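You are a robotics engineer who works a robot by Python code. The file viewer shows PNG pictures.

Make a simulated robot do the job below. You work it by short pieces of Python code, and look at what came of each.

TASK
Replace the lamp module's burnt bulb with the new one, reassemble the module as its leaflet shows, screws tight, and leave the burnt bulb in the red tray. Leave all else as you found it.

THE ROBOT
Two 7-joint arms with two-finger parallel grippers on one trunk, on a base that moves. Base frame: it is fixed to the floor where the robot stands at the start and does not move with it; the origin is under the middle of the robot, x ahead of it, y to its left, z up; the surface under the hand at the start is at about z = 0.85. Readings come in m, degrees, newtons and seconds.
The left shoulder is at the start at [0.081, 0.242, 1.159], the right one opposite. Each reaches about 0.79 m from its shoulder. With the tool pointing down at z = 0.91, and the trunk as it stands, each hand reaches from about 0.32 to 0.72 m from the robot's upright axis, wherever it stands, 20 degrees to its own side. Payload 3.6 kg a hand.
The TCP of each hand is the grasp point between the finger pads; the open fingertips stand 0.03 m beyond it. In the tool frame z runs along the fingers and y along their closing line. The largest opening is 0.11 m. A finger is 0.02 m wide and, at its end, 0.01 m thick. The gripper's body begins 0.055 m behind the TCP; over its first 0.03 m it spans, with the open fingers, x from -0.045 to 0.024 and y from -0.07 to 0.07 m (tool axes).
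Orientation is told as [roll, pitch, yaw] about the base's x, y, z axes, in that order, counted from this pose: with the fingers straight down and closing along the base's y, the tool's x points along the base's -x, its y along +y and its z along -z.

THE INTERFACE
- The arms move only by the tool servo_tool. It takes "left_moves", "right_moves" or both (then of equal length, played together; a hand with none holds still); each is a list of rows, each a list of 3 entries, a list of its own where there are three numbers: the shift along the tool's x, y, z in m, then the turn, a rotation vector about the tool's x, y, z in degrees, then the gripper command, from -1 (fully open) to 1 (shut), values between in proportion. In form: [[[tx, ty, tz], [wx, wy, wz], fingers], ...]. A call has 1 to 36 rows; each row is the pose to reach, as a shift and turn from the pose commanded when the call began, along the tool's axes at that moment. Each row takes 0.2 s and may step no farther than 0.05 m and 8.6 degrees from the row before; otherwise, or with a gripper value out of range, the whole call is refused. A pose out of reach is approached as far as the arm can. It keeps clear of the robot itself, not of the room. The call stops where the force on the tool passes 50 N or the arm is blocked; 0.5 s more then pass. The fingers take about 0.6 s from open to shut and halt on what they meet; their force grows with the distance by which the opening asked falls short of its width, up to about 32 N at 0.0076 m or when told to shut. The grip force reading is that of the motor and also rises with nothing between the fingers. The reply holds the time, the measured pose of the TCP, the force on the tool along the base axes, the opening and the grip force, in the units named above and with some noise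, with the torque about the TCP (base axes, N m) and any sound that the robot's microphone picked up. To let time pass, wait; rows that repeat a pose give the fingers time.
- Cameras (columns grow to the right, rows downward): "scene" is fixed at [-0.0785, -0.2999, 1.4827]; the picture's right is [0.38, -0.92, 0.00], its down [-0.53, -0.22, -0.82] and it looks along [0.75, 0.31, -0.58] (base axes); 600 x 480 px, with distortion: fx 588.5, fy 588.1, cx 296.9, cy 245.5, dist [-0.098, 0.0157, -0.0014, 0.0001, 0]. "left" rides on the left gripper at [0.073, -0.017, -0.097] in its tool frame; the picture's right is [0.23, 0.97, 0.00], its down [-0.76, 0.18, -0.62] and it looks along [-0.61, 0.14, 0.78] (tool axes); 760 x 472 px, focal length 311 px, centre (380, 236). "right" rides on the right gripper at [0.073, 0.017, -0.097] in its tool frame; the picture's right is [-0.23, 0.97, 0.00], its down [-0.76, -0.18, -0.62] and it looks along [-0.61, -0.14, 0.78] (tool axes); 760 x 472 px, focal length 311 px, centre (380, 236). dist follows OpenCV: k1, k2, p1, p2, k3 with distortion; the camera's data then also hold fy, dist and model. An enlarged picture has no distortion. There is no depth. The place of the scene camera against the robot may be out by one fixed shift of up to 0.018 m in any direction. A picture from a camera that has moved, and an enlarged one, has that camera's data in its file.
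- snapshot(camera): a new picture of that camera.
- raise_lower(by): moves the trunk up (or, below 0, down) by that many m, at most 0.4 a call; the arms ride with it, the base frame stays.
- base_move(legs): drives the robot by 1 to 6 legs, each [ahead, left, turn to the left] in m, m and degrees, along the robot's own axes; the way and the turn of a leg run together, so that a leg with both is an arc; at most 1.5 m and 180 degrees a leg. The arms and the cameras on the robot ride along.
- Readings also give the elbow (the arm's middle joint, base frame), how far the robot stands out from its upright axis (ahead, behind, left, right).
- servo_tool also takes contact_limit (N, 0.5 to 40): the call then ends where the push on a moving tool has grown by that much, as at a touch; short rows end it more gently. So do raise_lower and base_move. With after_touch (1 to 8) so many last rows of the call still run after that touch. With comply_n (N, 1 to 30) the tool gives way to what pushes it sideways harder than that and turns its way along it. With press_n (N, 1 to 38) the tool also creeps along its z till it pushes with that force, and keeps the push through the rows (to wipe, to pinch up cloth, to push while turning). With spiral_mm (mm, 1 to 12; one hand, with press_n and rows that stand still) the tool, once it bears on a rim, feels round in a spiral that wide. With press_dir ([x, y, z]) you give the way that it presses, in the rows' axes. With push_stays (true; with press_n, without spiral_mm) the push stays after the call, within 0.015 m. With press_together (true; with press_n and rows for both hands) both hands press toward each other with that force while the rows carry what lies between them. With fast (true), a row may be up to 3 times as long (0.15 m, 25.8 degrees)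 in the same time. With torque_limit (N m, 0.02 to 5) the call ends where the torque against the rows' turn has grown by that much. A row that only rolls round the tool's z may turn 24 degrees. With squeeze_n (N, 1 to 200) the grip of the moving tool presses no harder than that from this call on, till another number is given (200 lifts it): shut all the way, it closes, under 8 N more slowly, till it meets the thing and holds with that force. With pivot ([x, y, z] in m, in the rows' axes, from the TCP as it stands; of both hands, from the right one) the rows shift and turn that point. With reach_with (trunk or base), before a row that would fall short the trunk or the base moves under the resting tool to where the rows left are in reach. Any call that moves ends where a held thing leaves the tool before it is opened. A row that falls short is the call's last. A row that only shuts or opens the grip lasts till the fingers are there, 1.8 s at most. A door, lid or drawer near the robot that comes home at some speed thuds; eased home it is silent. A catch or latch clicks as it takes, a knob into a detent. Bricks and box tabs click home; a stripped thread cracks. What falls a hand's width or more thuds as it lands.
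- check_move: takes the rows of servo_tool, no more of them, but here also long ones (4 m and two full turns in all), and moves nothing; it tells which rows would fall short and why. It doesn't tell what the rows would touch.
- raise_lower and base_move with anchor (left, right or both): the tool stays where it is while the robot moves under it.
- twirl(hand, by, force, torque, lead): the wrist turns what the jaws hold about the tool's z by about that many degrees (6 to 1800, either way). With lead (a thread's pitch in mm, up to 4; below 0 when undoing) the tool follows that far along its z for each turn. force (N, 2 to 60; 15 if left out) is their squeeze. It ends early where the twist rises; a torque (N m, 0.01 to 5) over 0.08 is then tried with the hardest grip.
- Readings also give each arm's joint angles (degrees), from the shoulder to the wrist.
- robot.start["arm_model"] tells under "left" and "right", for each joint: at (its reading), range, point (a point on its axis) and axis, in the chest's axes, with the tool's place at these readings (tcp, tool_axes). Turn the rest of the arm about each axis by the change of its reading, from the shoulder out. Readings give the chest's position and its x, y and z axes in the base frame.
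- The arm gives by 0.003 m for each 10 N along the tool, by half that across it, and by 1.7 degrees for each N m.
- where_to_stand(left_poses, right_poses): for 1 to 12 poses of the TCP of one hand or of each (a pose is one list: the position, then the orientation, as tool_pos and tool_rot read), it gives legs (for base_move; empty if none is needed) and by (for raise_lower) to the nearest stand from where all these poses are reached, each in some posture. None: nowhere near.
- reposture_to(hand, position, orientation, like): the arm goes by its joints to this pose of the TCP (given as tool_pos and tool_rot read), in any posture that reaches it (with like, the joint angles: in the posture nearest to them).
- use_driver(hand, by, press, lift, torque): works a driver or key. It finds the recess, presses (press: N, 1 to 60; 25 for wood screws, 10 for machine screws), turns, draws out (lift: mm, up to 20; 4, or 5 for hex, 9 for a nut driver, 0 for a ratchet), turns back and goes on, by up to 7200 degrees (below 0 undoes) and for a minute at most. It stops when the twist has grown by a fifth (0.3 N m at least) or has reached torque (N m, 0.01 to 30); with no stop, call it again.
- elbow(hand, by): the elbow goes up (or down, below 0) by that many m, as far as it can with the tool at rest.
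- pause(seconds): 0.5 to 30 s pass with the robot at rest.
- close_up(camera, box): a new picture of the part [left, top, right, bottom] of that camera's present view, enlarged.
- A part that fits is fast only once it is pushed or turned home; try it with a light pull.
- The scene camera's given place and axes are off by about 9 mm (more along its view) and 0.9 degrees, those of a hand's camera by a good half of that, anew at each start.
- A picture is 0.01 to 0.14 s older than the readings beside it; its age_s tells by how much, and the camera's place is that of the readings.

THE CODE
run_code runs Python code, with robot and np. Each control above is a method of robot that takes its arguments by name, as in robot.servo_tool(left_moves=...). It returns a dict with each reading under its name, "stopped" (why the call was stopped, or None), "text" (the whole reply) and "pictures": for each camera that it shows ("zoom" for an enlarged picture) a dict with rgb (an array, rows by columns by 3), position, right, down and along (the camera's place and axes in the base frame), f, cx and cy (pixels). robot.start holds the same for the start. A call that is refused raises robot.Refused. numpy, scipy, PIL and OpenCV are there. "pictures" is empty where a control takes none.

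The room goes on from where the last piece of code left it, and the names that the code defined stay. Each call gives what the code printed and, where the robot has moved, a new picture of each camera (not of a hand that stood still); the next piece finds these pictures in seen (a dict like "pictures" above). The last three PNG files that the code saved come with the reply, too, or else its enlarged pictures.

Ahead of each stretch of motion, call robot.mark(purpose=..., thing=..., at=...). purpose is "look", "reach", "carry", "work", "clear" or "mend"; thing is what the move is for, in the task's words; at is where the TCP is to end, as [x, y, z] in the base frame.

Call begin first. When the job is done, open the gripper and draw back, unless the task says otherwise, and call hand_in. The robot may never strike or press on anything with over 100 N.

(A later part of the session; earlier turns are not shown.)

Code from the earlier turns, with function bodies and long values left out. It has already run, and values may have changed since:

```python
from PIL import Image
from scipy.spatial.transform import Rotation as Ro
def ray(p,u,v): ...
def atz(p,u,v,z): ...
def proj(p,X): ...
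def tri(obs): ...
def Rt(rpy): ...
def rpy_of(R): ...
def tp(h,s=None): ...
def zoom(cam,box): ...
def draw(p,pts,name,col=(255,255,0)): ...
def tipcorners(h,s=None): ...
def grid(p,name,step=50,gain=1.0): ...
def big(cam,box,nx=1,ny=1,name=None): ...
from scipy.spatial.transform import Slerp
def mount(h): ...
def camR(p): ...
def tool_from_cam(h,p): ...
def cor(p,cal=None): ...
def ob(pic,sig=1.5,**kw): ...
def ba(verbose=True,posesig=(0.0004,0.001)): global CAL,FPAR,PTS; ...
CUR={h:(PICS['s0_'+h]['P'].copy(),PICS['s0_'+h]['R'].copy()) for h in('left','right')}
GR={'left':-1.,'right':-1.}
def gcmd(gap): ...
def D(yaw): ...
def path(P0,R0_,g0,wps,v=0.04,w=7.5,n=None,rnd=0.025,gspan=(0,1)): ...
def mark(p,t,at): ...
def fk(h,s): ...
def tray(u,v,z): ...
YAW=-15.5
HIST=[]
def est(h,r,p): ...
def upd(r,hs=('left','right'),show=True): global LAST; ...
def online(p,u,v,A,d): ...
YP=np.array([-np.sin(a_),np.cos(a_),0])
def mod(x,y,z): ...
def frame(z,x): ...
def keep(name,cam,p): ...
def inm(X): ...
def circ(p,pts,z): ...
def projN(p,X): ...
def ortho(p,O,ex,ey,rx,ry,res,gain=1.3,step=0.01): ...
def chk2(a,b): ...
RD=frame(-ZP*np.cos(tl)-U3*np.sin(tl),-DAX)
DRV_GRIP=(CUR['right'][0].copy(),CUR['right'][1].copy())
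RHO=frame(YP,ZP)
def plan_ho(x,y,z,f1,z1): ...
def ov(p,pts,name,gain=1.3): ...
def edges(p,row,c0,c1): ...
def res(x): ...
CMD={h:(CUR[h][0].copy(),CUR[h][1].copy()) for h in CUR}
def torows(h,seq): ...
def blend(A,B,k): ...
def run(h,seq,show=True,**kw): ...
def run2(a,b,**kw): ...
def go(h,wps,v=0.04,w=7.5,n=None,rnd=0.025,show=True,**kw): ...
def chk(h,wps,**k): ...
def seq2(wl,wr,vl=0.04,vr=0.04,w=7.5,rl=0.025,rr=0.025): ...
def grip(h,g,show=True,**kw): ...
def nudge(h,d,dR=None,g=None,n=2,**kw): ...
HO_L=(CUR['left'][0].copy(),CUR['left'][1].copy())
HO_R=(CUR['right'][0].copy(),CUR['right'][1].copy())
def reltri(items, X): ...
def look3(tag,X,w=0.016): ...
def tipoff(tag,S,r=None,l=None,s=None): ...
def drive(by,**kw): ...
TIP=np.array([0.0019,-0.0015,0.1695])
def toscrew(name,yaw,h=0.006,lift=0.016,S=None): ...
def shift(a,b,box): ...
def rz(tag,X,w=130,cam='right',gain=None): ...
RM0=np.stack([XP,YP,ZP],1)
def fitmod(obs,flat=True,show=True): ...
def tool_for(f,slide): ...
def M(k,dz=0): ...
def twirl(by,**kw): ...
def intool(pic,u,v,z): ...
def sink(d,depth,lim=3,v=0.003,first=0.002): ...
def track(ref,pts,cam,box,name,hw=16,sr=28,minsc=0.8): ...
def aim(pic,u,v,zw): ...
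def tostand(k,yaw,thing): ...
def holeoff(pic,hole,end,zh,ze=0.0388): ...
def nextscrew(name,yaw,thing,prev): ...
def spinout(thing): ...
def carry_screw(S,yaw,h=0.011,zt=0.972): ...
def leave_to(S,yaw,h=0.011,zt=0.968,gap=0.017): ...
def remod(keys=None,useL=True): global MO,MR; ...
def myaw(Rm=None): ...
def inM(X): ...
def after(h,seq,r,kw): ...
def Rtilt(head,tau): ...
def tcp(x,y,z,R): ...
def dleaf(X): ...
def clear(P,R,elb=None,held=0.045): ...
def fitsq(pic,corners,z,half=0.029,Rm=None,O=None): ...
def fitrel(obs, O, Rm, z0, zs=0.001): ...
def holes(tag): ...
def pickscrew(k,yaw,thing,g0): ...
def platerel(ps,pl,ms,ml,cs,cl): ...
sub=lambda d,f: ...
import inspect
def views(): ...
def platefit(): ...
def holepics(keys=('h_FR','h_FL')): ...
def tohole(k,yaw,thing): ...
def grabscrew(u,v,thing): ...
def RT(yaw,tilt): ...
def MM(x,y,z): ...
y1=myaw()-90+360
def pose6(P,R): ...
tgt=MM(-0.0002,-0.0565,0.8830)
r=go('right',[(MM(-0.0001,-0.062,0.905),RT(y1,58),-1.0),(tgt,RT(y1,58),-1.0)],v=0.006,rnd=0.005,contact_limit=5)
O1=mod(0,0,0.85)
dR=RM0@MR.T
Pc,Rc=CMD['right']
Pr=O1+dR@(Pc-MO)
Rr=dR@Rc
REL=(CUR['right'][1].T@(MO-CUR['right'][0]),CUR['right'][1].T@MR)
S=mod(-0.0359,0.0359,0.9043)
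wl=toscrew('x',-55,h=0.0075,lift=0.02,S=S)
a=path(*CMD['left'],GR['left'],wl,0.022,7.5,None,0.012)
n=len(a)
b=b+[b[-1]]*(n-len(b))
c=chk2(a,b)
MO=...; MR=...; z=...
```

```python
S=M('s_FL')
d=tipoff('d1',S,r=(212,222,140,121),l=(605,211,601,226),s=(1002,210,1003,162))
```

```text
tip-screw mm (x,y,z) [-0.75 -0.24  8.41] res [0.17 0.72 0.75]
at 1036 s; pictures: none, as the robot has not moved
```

```python
mark('work','front-left screw',CUR['left'][0]-[0,0,0.011])
r=drive(1080,press=10,lift=4)
print([l for l in r['text'].split('\n') if l.startswith(('left_','right_ft','right_torque'))])
look3('d1',M('s_FL'))
```

```text
left t 1065.7 pos [ 0.4411 -0.0327  1.0696] rpy [ -0.   -1.  136.3] F [-0.6, 0.9, -0.4] T [-0.01, -0.03, 0.01] gap 0.029 gf 31.7 j [104.2, 3.7, -70.5, 90.1, 150.2, -143.1, -79.8]
right t 1065.7 pos [ 0.4497 -0.1319  0.8826] rpy [  -0.1   58.2 -105.4] F [-0.3, -0.2, 0.8] T [-0.04, -0.01, -0.01] gap 0.1035 gf 31.6 j [88.9, 62.9, -106.0, 119.2, -69.2, 19.7, -56.1]
STOPPED: the twist has grown
  >> ['turned: 383.0', 'stopped: the twist has grown']
['left_tool_pos: [0.441, -0.0334, 1.0692]', 'left_tool_rot: [0.0, -1.0, 136.3]', 'left_ft_force: [-0.6, 0.9, -0.4]', 'left_torque: [-0.01, -0.03, 0.01]', 'left_finger_gap: 0.029', 'left_grip_force: 31.7', 'left_joint angles: [104.2, 3.7, -70.5, 90.1, 150.2, -143.1, -79.8]', 'left_elbow: [0.402, 0.2317, 1.1604]', 'right_ft_force: [-0.3, -0.2, 0.8]', 'right_torque: [-0.04, -0.01, -0.01]']
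at 1066 s; pictures: scene, left, d1.png
```

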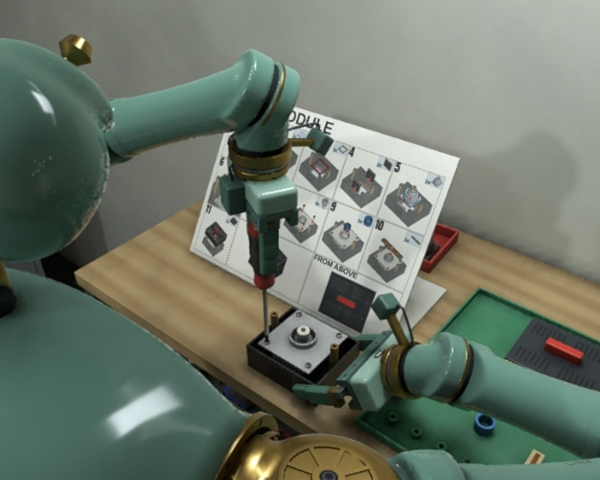

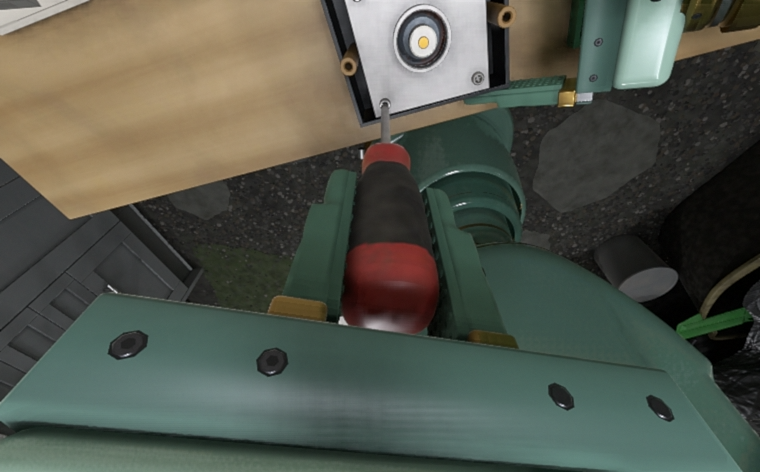

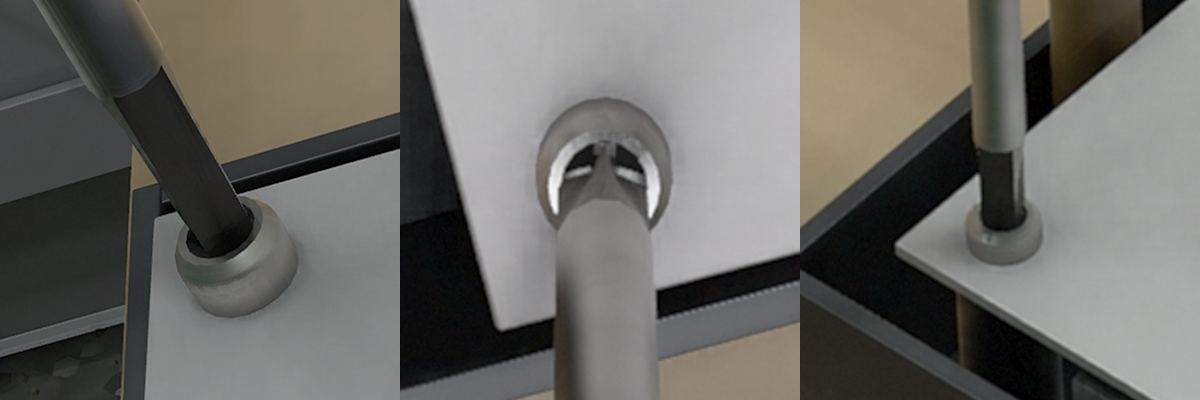

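```python
def nextscrew(k,yaw,thing,h=0.0065):
    S=M('s_'+k)+[0,0,0.001]
    w=toscrew('x',yaw,h=h,lift=0.021,S=S); c=chk('left',w,v=0.02); print(c)
    if c.startswith('every'):
        mark('reach',thing,w[-1][0]); go('left',w,v=0.02,rnd=0.008); look3('d1',M('s_'+k))
nextscrew('BR',-130,'back-right screw')
```

```text
every row is in reach
left t 1069.4 pos [ 0.4896 -0.1229  1.0808] rpy [   0.     0.1 -130.2] F [-0.2, 0.3, -0.4] T [0.01, 0.0, -0.02] gap 0.029 gf 31.8 j [122.0, -14.1, -93.8, 56.0, 149.9, -115.2, -21.8]
   err mm left [-0.2 -0.4  0.6]
at 1069 s; pictures: scene, left, d1.png
```

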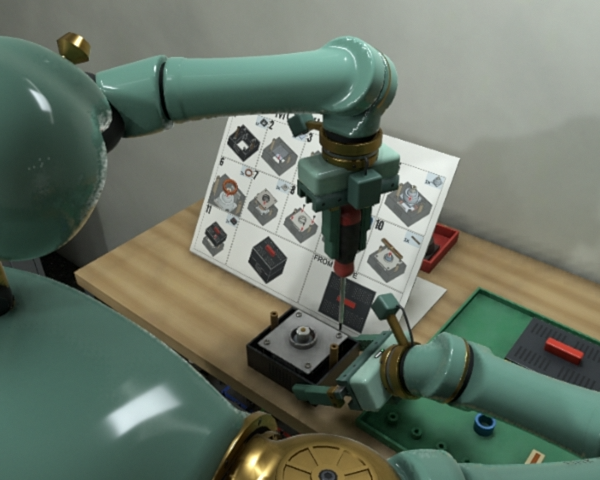

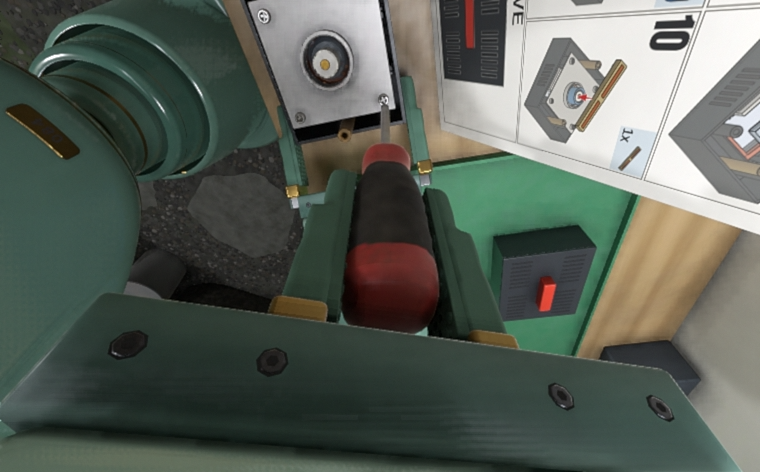

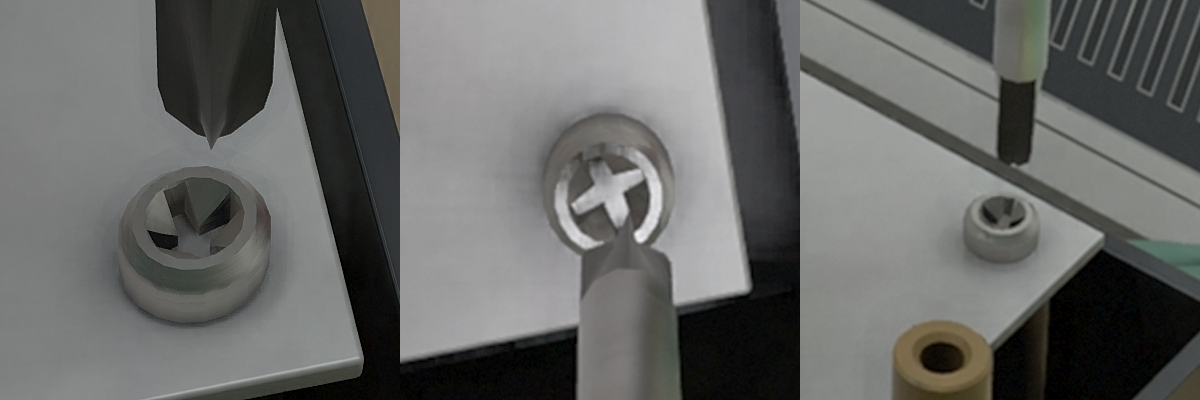

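```python
def dodrive(k,thing,r_,l_,s_):
    S=M('s_'+k); d=tipoff('d1',S,r=r_,l=l_,s=s_)
    if np.linalg.norm(d[:2])>0.0013:
        nudge('left',[-d[0],-d[1],min(0,0.0055-d[2])],n=2)
    mark('work',thing,CUR['left'][0]-[0,0,0.010])
    r=drive(1080,press=10,lift=4); look3('d1',M('s_'+k)); return r
r=dodrive('BR','back-right screw',(195,219,212,145),(609,198,628,219),(1002,212,1015,164))
```

```text
tip-screw mm (x,y,z) [ 1.27 -0.16  6.63] res [0.43 0.33 0.51]
left t 1114.9 pos [ 0.4907 -0.1206  1.0696] rpy [  0.2  -1.3 -78.6] F [-1.4, -0.7, -1.0] T [0.0, 0.04, 0.02] gap 0.029 gf 31.9 j [112.1, -12.7, -79.8, 59.4, 139.6, -125.7, 39.2]
right t 1114.9 pos [ 0.4504 -0.1331  0.8819] rpy [  -0.    57.8 -105.5] F [0.2, -0.1, -2.5] T [-0.13, 0.02, -0.03] gap 0.1035 gf 31.8 j [90.6, 62.7, -107.9, 119.2, -68.5, 19.2, -56.0]
STOPPED: the twist has grown
  >> ['turned: 430.0', 'stopped: the twist has grown']
at 1115 s; pictures: scene, left, d1.png
```

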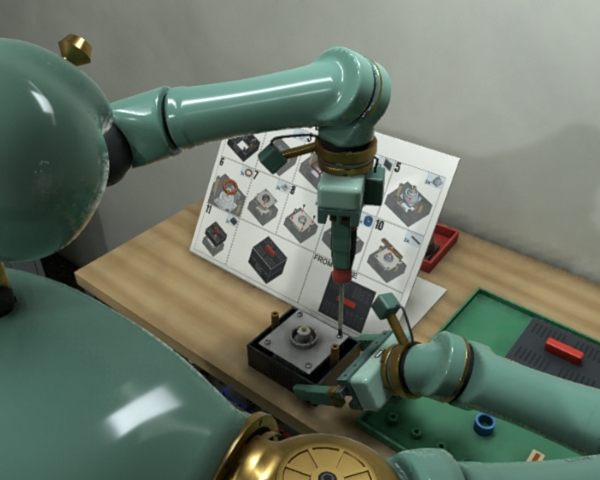

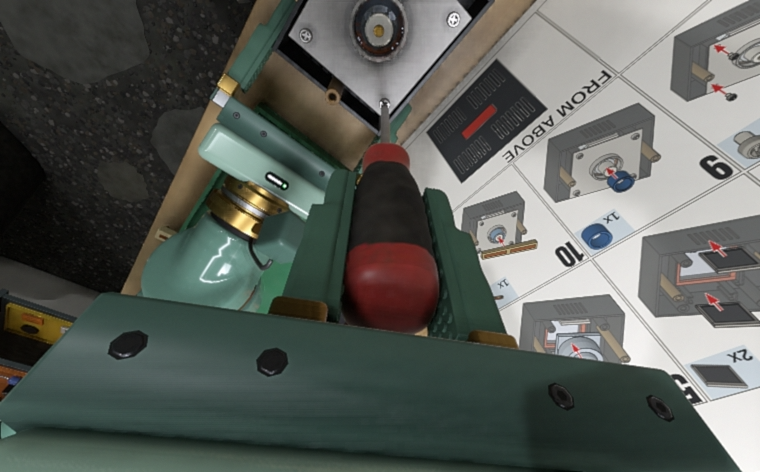

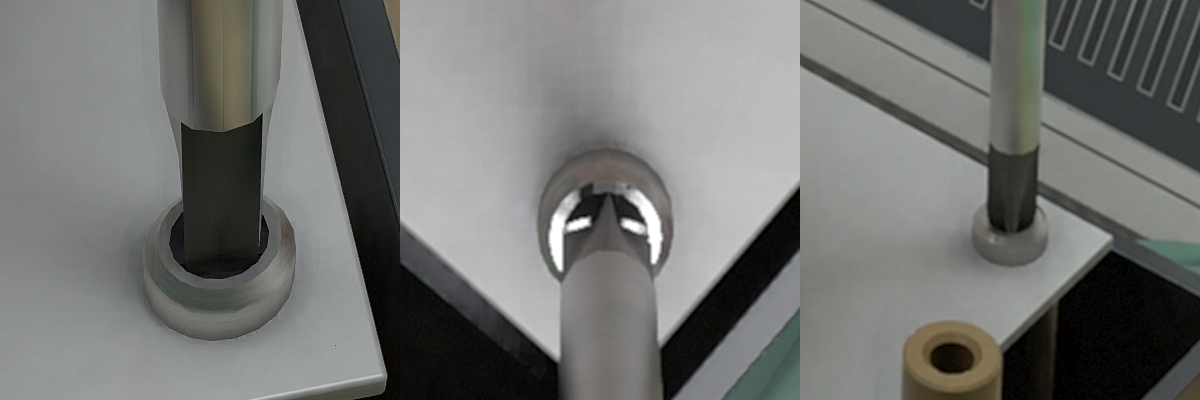

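```python
def modfromhand():
    global MO,MR
    MO=CUR['right'][0]+CUR['right'][1]@REL[0]; MR=CUR['right'][1]@REL[1]; print(inm(MO),myaw()-YAW); MO[2]=0.85; MR=Ro.from_euler('z',myaw(),degrees=True).as_matrix()
modfromhand()
nextscrew('BL',-70,'back-left screw')
```

```text
[ 0.0013 -0.0001  0.8501] -0.11108050156935256
every row is in reach
left t 1117.0 pos [ 0.5114 -0.0564  1.0788] rpy [  0.2   0.1 -70.2] F [-0.5, -0.4, -0.2] T [-0.03, 0.0, -0.03] gap 0.029 gf 31.7 j [114.2, -2.2, -82.6, 67.1, 144.1, -126.5, 45.5]
   err mm left [-1.1 -2.8 -1.4]
at 1117 s; pictures: scene, left, d1.png
```

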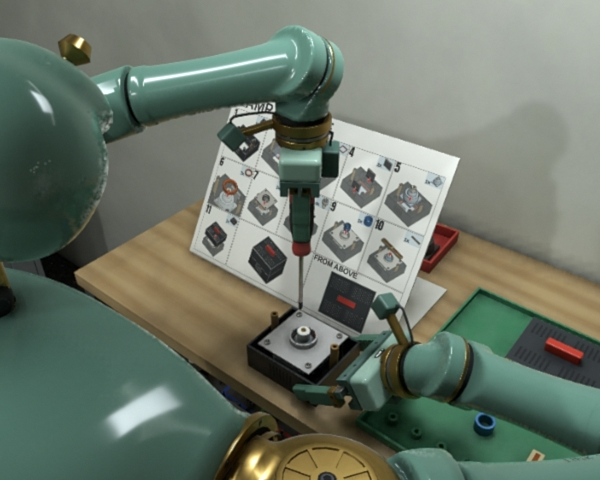

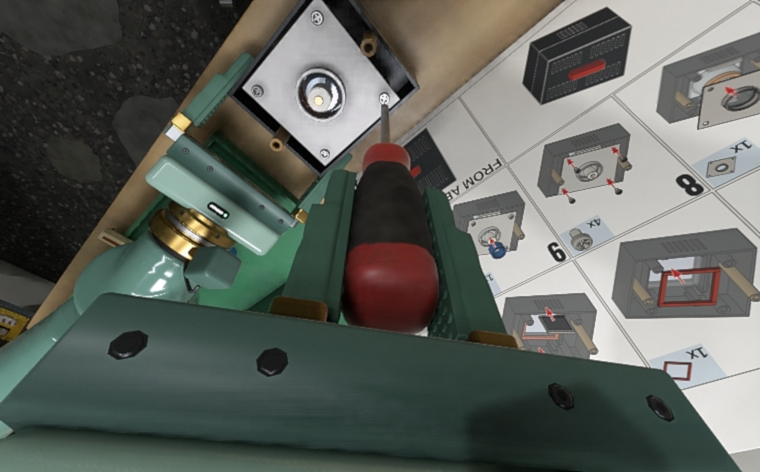

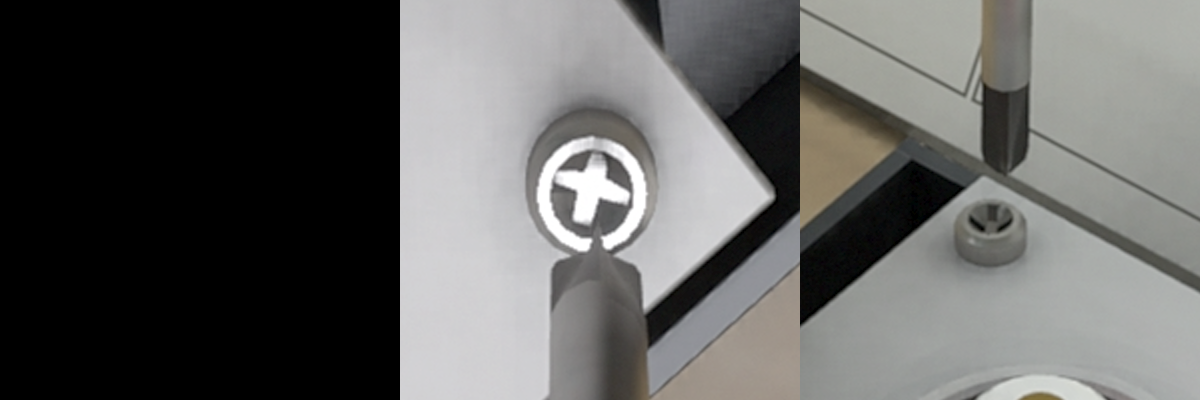

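```python
S=M('s_BL'); d=tipoff('d1',S,l=(592,196,598,228),s=(991,218,1006,176)); print(d, CUR['left'][0]-CMD['left'][0])
P,R=CUR['left']; print('kin tip - S',(P+R@TIP-S)*1e3)
```

```text
tip-screw mm (x,y,z) [ 1.18 -0.53  5.99] res [0.78 0.78]
[ 0.001  -0.0008  0.006 ] [-0.0006 -0.0015 -0.0008]
kin tip - S [-0.4885 -2.3203  6.1035]
at 1117 s; pictures: none, as the robot has not moved
```

```python
nudge('left',[-0.0010,0.0004,0.0],n=2)
look3('d1',M('s_BL')); print('kin tip - S',(CUR['left'][0]+CUR['left'][1]@TIP-S)*1e3)
```

```text
left t 1117.7 pos [ 0.5102 -0.0548  1.0793] rpy [  0.3   0.1 -70.2] F [-0.7, 0.2, -1.2] T [0.01, 0.0, 0.01] gap 0.029 gf 32.0 j [114.2, -1.9, -82.7, 67.6, 144.1, -126.5, 45.7]
   err mm left [-0.7 -0.3 -0.2]
kin tip - S [-1.4049 -0.6249  6.6213]
at 1118 s; pictures: scene, d1.png
```

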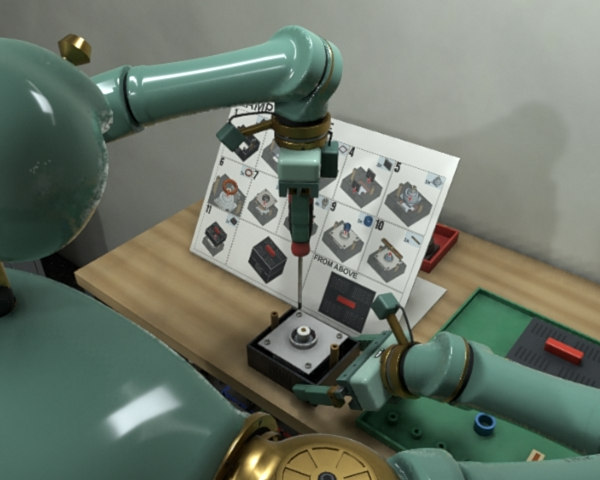

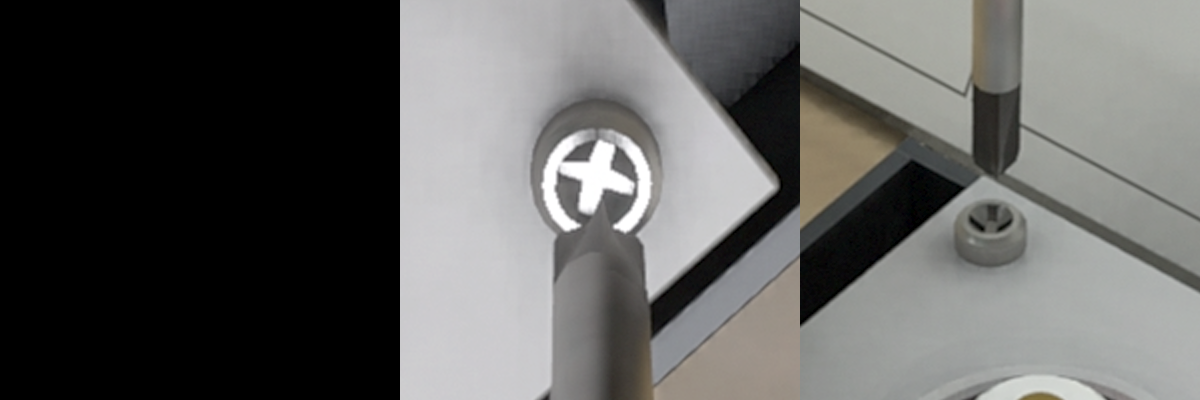

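```python
mark('work','back-left screw',CUR['left'][0]-[0,0,0.009])
r=drive(1080,press=10,lift=4); look3('d1',M('s_BL'))
```

```text
left t 1151.2 pos [ 0.5093 -0.0522  1.0692] rpy [  0.5  -0.7 -75.4] F [0.2, -0.1, 0.4] T [-0.03, 0.04, -0.02] gap 0.029 gf 32.2 j [116.4, -0.1, -88.7, 70.6, 143.1, -117.4, 35.7]
right t 1151.2 pos [ 0.4505 -0.1327  0.8822] rpy [   0.1   58.  -105.5] F [-0.5, -0.4, -3.4] T [-0.08, -0.05, -0.04] gap 0.1035 gf 31.9 j [89.6, 62.5, -107.4, 118.7, -67.8, 18.9, -57.0]
STOPPED: the twist has grown
  >> ['turned: 230.0', 'stopped: the twist has grown']
at 1151 s; pictures: scene, left, d1.png
```

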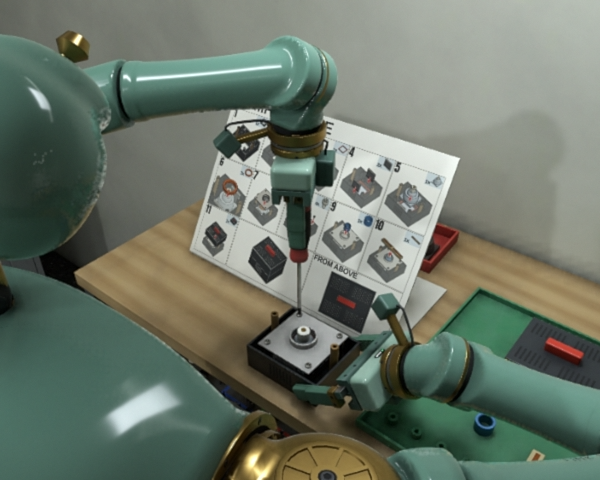

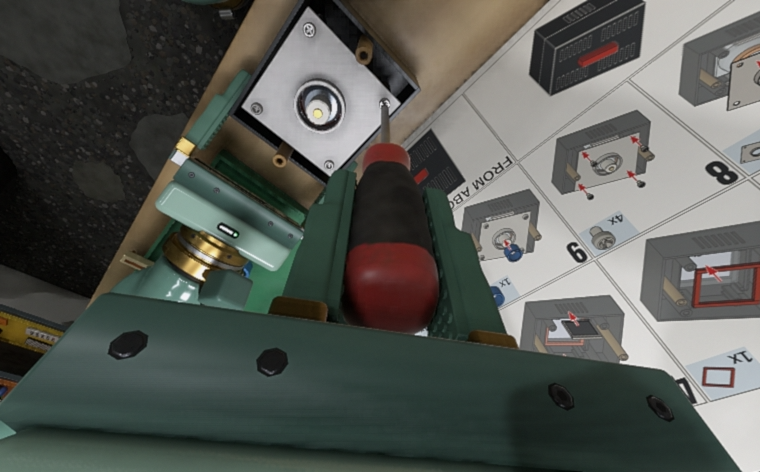

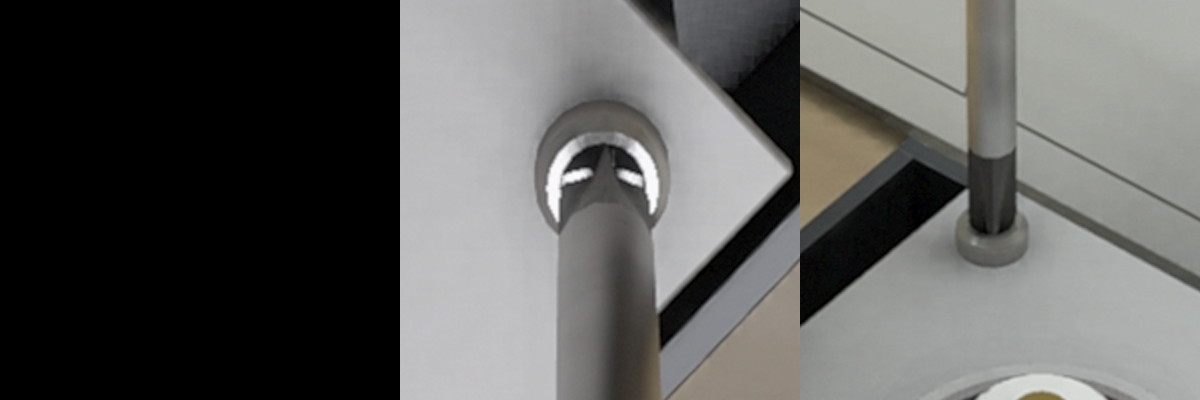

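```python
modfromhand()
nextscrew('FR',-70,'front-right screw')
```

```text
[0.0014 0.0003 0.8506] -0.15434170240255618
every row is in reach
left t 1153.5 pos [ 0.4226 -0.1017  1.0794] rpy [  0.2  -0.3 -69.9] F [0.9, -0.8, 0.0] T [-0.02, 0.03, 0.02] gap 0.029 gf 31.3 j [123.0, -5.2, -90.4, 80.6, 147.8, -110.9, 52.1]
   err mm left [-1.6  1.3 -0.8]
at 1153 s; pictures: scene, left, d1.png
```

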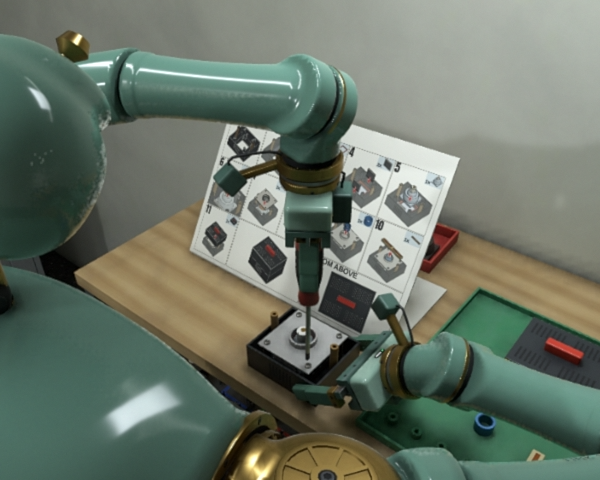

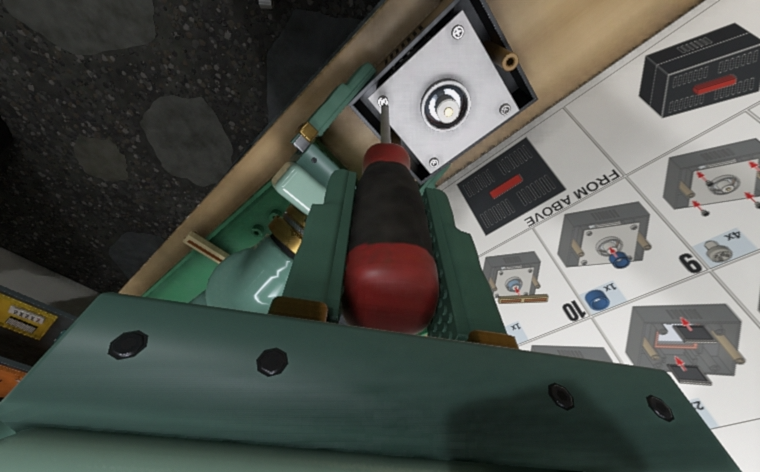

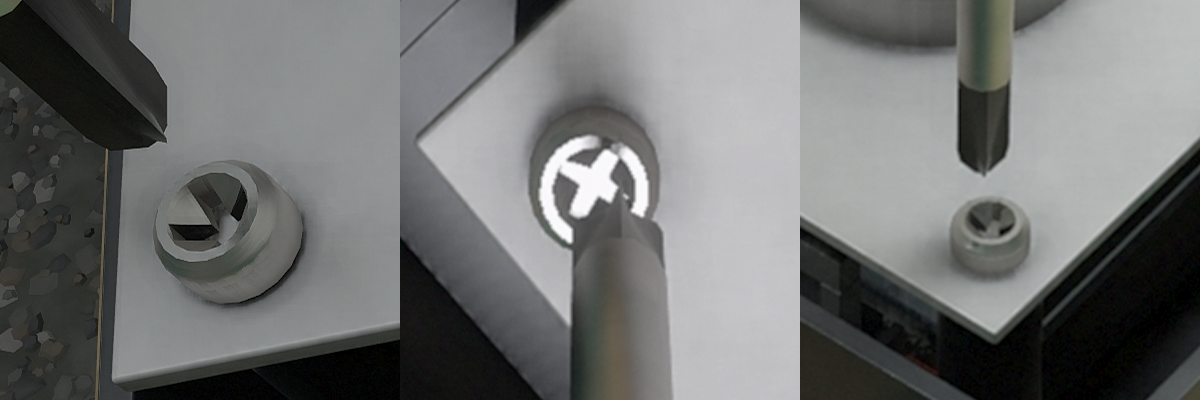

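```python
S=M('s_FR'); d=tipoff('d1',S,r=(208,212,162,138),l=(594,193,619,188),s=(991,219,985,176)); e=CUR['left'][0]-CMD['left'][0]; print(d,e)
```

```text
tip-screw mm (x,y,z) [0.2  1.94 5.39] res [0.16 0.65 0.74]
[0.0007 0.0018 0.0054] [-0.0011  0.0009 -0.0005]
at 1153 s; pictures: none, as the robot has not moved
```

```python
nudge('left',-np.array([d[0],d[1],0])+0.6*np.array([e[0],e[1],0]),n=2)
P,R=CUR['left']; print('kin tip - S',(P+R@TIP-S)*1e3)
mark('work','front-right screw',CUR['left'][0]-[0,0,0.009])
r=drive(1080,press=10,lift=4); look3('d1',M('s_FR'))
```

```text
left t 1154.2 pos [ 0.4214 -0.104   1.0811] rpy [  0.1  -0.2 -69.9] F [-0.3, 0.0, -1.3] T [-0.01, 0.01, -0.01] gap 0.029 gf 32.4 j [123.1, -5.6, -90.3, 80.3, 148.1, -111.0, 52.1]
   err mm left [-0.9 -0.1  1.2]
kin tip - S [-2.3854 -1.5002  8.3926]
left t 1191.5 pos [ 0.4215 -0.1008  1.0695] rpy [-0.3 -0.6 66.8] F [-0.6, 0.6, 3.0] T [0.06, 0.09, -0.01] gap 0.029 gf 31.9 j [96.6, -11.1, -62.4, 81.9, 153.6, -162.9, -130.5]
right t 1191.5 pos [ 0.4503 -0.1324  0.882 ] rpy [   0.1   58.  -105.5] F [0.2, -1.5, -3.8] T [-0.23, 0.08, 0.0] gap 0.1035 gf 32.1 j [89.0, 62.2, -107.3, 118.3, -67.4, 19.0, -57.6]
STOPPED: the twist has grown
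  >> ['turned: 454.0', 'stopped: the twist has grown']
at 1192 s; pictures: scene, left, d1.png
```

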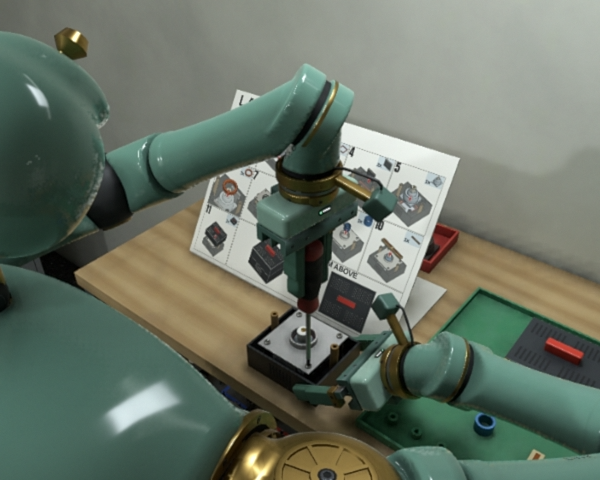

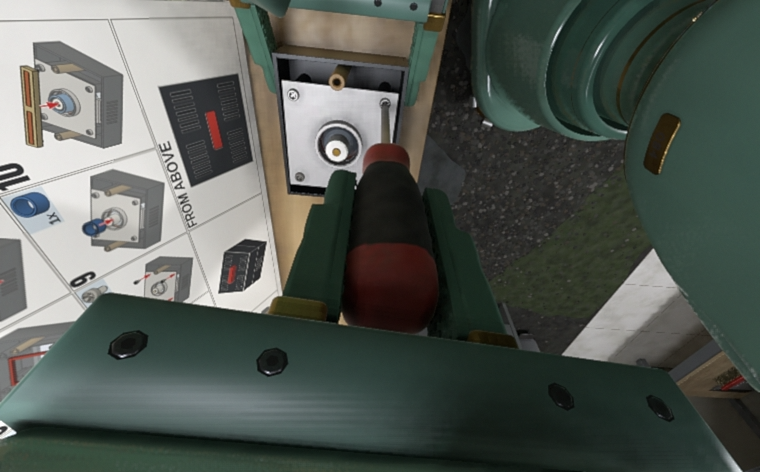

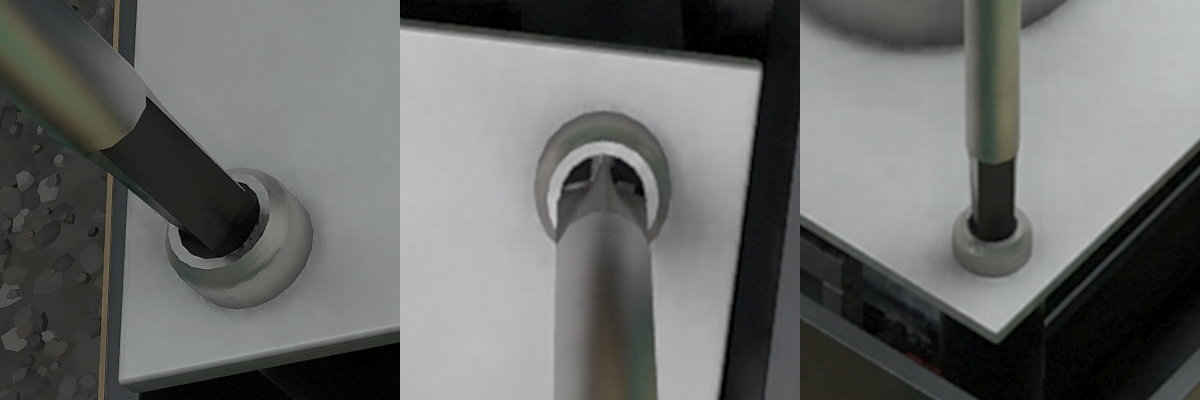

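```python
print(HO_L,HO_R,DRV_GRIP,RD,RHO,sep='\n'); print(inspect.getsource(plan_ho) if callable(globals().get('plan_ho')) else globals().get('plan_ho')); print(globals().get('mid'))
for r,c in HIST:
    if 40<r.get('time',0)<63 and 'right_joint angles' in r: print(r['time'],c['right'][0].round(4),rpy_of(c['right'][1]).round(1),r['right_joint angles'],r['right_finger_gap'],r['right_grip_force'],r['right_ft_force'])
```

```text
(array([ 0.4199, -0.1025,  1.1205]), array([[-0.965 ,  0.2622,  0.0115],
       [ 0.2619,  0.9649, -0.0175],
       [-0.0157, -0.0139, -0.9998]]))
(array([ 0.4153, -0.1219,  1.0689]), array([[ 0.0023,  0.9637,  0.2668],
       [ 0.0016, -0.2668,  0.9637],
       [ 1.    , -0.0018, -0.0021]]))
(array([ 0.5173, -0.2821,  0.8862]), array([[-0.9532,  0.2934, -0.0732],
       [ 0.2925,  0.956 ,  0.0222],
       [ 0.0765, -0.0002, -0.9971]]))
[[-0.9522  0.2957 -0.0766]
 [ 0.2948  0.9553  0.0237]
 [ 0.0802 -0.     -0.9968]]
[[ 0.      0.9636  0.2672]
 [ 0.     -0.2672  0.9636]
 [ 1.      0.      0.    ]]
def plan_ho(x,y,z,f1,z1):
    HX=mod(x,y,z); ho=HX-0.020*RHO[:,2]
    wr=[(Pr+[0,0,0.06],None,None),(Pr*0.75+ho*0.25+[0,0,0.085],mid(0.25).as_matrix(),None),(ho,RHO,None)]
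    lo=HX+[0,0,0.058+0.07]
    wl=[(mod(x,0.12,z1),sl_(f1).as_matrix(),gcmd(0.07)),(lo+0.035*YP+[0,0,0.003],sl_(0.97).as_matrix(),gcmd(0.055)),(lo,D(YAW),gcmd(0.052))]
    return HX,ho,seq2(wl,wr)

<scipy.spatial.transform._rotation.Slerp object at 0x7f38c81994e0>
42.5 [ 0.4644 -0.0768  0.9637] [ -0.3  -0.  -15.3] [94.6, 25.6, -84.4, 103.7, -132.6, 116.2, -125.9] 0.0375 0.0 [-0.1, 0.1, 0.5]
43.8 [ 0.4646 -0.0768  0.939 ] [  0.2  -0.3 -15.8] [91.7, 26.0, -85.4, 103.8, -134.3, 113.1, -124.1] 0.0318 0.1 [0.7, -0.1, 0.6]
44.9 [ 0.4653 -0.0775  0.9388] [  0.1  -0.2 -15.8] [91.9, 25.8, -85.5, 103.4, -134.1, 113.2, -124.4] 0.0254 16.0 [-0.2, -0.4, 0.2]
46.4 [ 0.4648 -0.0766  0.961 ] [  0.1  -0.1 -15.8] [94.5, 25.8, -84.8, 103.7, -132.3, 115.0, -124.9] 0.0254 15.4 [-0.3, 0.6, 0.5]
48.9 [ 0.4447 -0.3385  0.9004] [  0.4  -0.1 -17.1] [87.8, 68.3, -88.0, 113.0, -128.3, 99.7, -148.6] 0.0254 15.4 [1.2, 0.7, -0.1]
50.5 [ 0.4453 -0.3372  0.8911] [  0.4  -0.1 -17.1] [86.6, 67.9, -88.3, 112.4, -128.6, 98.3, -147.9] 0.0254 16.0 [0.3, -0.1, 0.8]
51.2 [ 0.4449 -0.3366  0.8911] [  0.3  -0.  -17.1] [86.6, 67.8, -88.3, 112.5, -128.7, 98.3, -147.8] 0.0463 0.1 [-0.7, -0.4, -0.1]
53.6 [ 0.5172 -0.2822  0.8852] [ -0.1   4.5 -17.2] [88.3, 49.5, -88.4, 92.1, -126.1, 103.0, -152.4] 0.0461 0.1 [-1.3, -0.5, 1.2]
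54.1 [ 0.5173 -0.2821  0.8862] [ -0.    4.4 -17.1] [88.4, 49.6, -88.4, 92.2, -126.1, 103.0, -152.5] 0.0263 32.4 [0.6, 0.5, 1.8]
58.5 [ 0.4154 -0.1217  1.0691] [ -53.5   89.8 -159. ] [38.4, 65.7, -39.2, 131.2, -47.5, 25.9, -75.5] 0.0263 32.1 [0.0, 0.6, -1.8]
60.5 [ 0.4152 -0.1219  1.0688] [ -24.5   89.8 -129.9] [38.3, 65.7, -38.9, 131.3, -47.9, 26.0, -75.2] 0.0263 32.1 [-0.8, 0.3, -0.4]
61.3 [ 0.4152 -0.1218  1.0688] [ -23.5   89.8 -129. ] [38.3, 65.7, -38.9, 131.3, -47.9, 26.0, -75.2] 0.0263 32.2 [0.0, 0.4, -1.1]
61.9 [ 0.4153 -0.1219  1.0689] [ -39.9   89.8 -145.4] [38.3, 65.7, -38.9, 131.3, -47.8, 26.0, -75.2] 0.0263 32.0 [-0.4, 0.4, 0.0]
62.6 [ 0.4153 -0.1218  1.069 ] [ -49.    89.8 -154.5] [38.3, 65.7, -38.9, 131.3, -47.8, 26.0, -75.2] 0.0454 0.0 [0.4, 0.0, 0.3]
at 1192 s; pictures: none, as the robot has not moved
```

```python
Cw=HO_R[0]+0.020*HO_R[1][:,2]; C_l=HO_L[1].T@(Cw-HO_L[0]); a_l=HO_L[1].T@HO_R[1][:,0]; print(C_l,a_l,(TIP-C_l)/np.linalg.norm(TIP-C_l))
ax=(TIP-C_l)/np.linalg.norm(TIP-C_l)
RL=D(164.8); RL=Ro.align_vectors([[0,0,-1.]],[RL@ax])[0].as_matrix()@RL
Cw2=Cw.copy(); Cw2[2]=1.060
PL=Cw2-RL@C_l; PRh=Cw2-0.020*RHO[:,2]
Pl,Rl=CMD['left']; Pr,Rr=CMD['right']; sl=Slerp([0,1],Ro.from_matrix([Rl,RL]))
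wl=[(Pl+[0,0,0.012],None,None),(PL,RL,None)]
wr=[(Pr+[0,0,0.05]-0.008*YP,None,-1.0),(PRh-0.045*YP-[0,0,0.05],RT(YAW-90,80),gcmd(0.07)),(PRh-0.04*YP,RHO,gcmd(0.05))]
G0=GR['right']; GR['right']=-1.0
a,b=seq2(wl,wr,vl=0.01,vr=0.018,w=7.5,rl=0.005,rr=0.02); print(len(a)); print(chk2(a,b))
for P_,R_,g_ in b:
    gap=(1-g_)/2*0.11; tips=[P_+R_@[sx*0.01,sy*(gap/2+0.012),0.03] for sx in(-1,1) for sy in(-1,1)]
    print(inM(P_).round(3),round(gap,3),'low tip',round(min(t[2] for t in tips),3),'max y',round(max(inM(t)[1] for t in tips),3))
GR['right']=G0
```

```text
[0.     0.0008 0.0516] [-0.0175 -0.0117 -0.9998] [ 0.016  -0.0195  0.9997]
16
every row is in reach
[-0.002 -0.059  0.04 ] 0.11 low tip 0.865 max y -0.028
[-0.002 -0.061  0.053] 0.11 low tip 0.878 max y -0.03
[-0.002 -0.063  0.066] 0.11 low tip 0.891 max y -0.032
[-0.003 -0.066  0.078] 0.11 low tip 0.904 max y -0.035
[-0.006 -0.07   0.09 ] 0.106 low tip 0.917 max y -0.038
[-0.01  -0.075  0.101] 0.1 low tip 0.929 max y -0.043
[-0.015 -0.08   0.112] 0.095 low tip 0.941 max y -0.048
[-0.02  -0.085  0.123] 0.089 low tip 0.954 max y -0.053
[-0.025 -0.09   0.134] 0.083 low tip 0.966 max y -0.058
[-0.03  -0.095  0.145] 0.078 low tip 0.978 max y -0.064
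[-0.034 -0.099  0.157] 0.072 low tip 0.991 max y -0.067
[-0.036 -0.101  0.169] 0.066 low tip 1.005 max y -0.069
[-0.037 -0.1    0.182] 0.061 low tip 1.019 max y -0.069
[-0.037 -0.099  0.195] 0.056 low tip 1.033 max y -0.068
[-0.037 -0.098  0.205] 0.052 low tip 1.045 max y -0.067
[-0.037 -0.097  0.21 ] 0.05 low tip 1.05 max y -0.067
at 1192 s; pictures: scene
```

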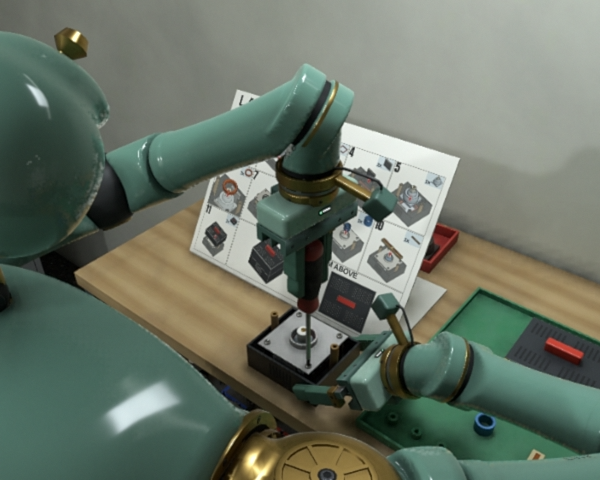

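```python
wr=[(Pr+[0,0,0.06]-0.008*YP,None,-1.0),(PRh-0.045*YP-[0,0,0.05],RT(YAW-90,80),gcmd(0.07)),(PRh-0.04*YP,RHO,gcmd(0.05))]
b=[(Pr,Rr,-1.0)]*3+path(Pr,Rr,-1.0,wr,0.018,7.5,None,0.02)
a=path(Pl,Rl,GR['left'],[(Pl+[0,0,0.012],None,None),(PL,RL,None)],0.004,7.5,len(b),0.004)
c=chk2(a,b); print(len(b),c)
if c.startswith('every'):
    mark('reach','screwdriver',PRh); run2(a,b)
    rz('ho',Cw2,w=380); z=big('scene',[240,150,420,294],name='ho_s')
```

```text
16 every row is in reach
left t 1195.2 pos [ 0.42   -0.1024  1.1108] rpy [  0.8  -0.6 164.6] F [0.1, 0.1, -0.7] T [0.01, 0.04, 0.02] gap 0.029 gf 31.7 j [125.5, -5.5, -88.1, 77.6, 153.1, -115.3, -72.7]
right t 1195.2 pos [ 0.4059 -0.1604  1.061 ] rpy [ -58.3   89.7 -163.8] F [-1.1, 0.6, -0.1] T [0.02, -0.01, 0.01] gap 0.0496 gf 0.1 j [66.1, 81.9, -69.9, 132.7, -4.5, 28.5, -114.7]
   err mm left [-1.9 -1.3 -0.7]
   err mm right [1.3 0.  1. ]
ho predicted pixel 381.0 237.3
at 1195 s; pictures: scene, right, left, ho.png
```

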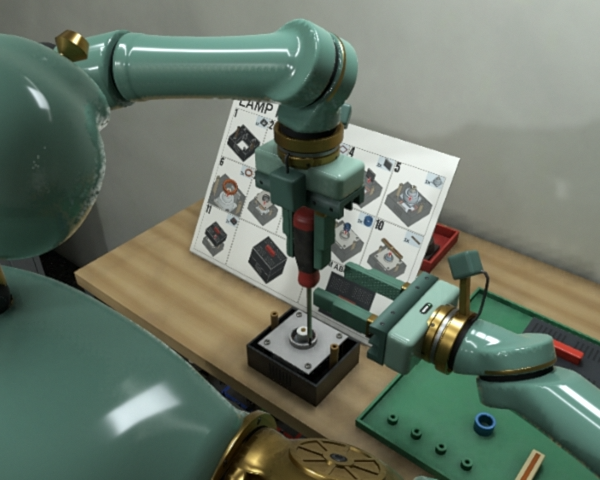

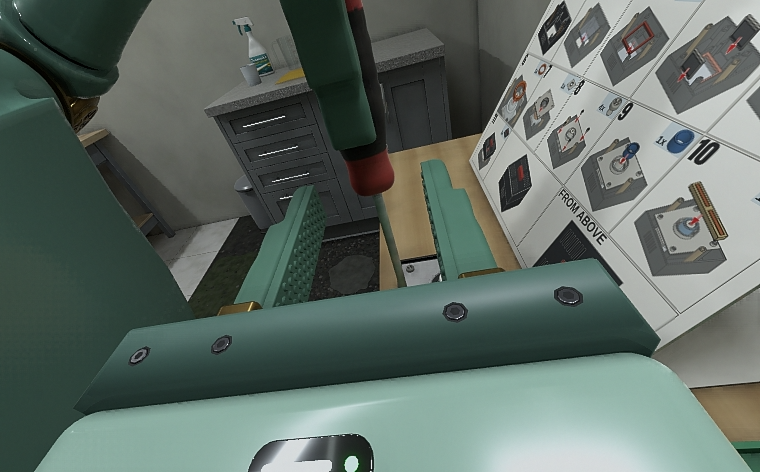

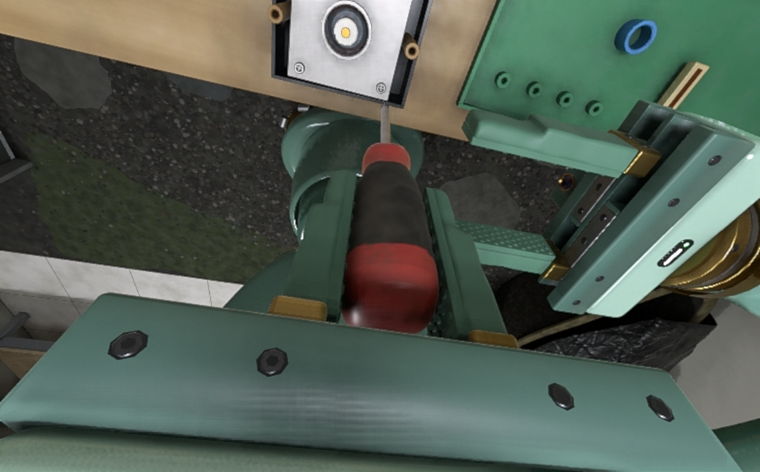

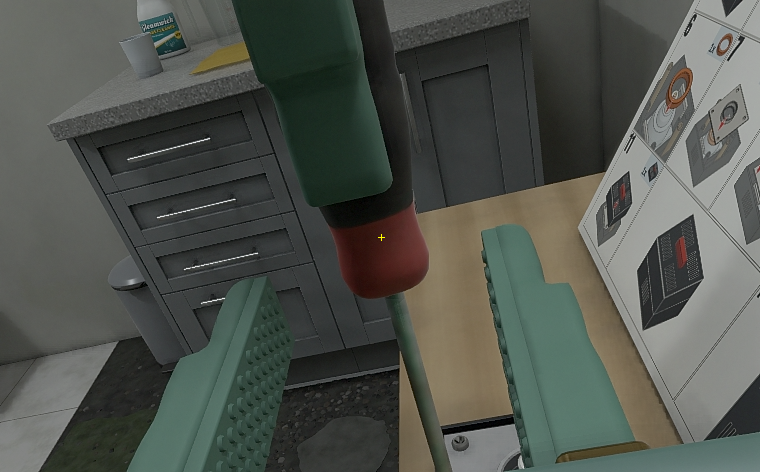

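```python
Pl,Rl=CUR['left']; Cn=Pl+Rl@C_l; axw=Rl@ax
Rr=Ro.align_vectors([-axw],[RHO[:,0]])[0].as_matrix()@RHO
e=CUR['right'][0]-CMD['right'][0]
tgt=Cn-0.020*Rr[:,2]
r=go('right',[(tgt,Rr,gcmd(0.042))],v=0.012)
P,R=CUR['right']; Pl,Rl=CUR['left']; off=R.T@(Pl+Rl@C_l-P); print('collar in right tool',off)
rz('ho',Pl+Rl@C_l,w=300)
```

```text
right t 1196.7 pos [ 0.4143 -0.1235  1.0596] rpy [152.1  89.4  46.7] F [-0.9, -0.2, -0.1] T [0.0, 0.0, -0.03] gap 0.0422 gf 0.1 j [69.2, 74.2, -73.5, 132.6, -3.9, 20.4, -113.0]
   err mm right [ 0.6 -0.5  0.4]
collar in right tool [-0.0001 -0.0008  0.0202]
ho predicted pixel 382.5 236.7
at 1197 s; pictures: scene, right, ho.png
```

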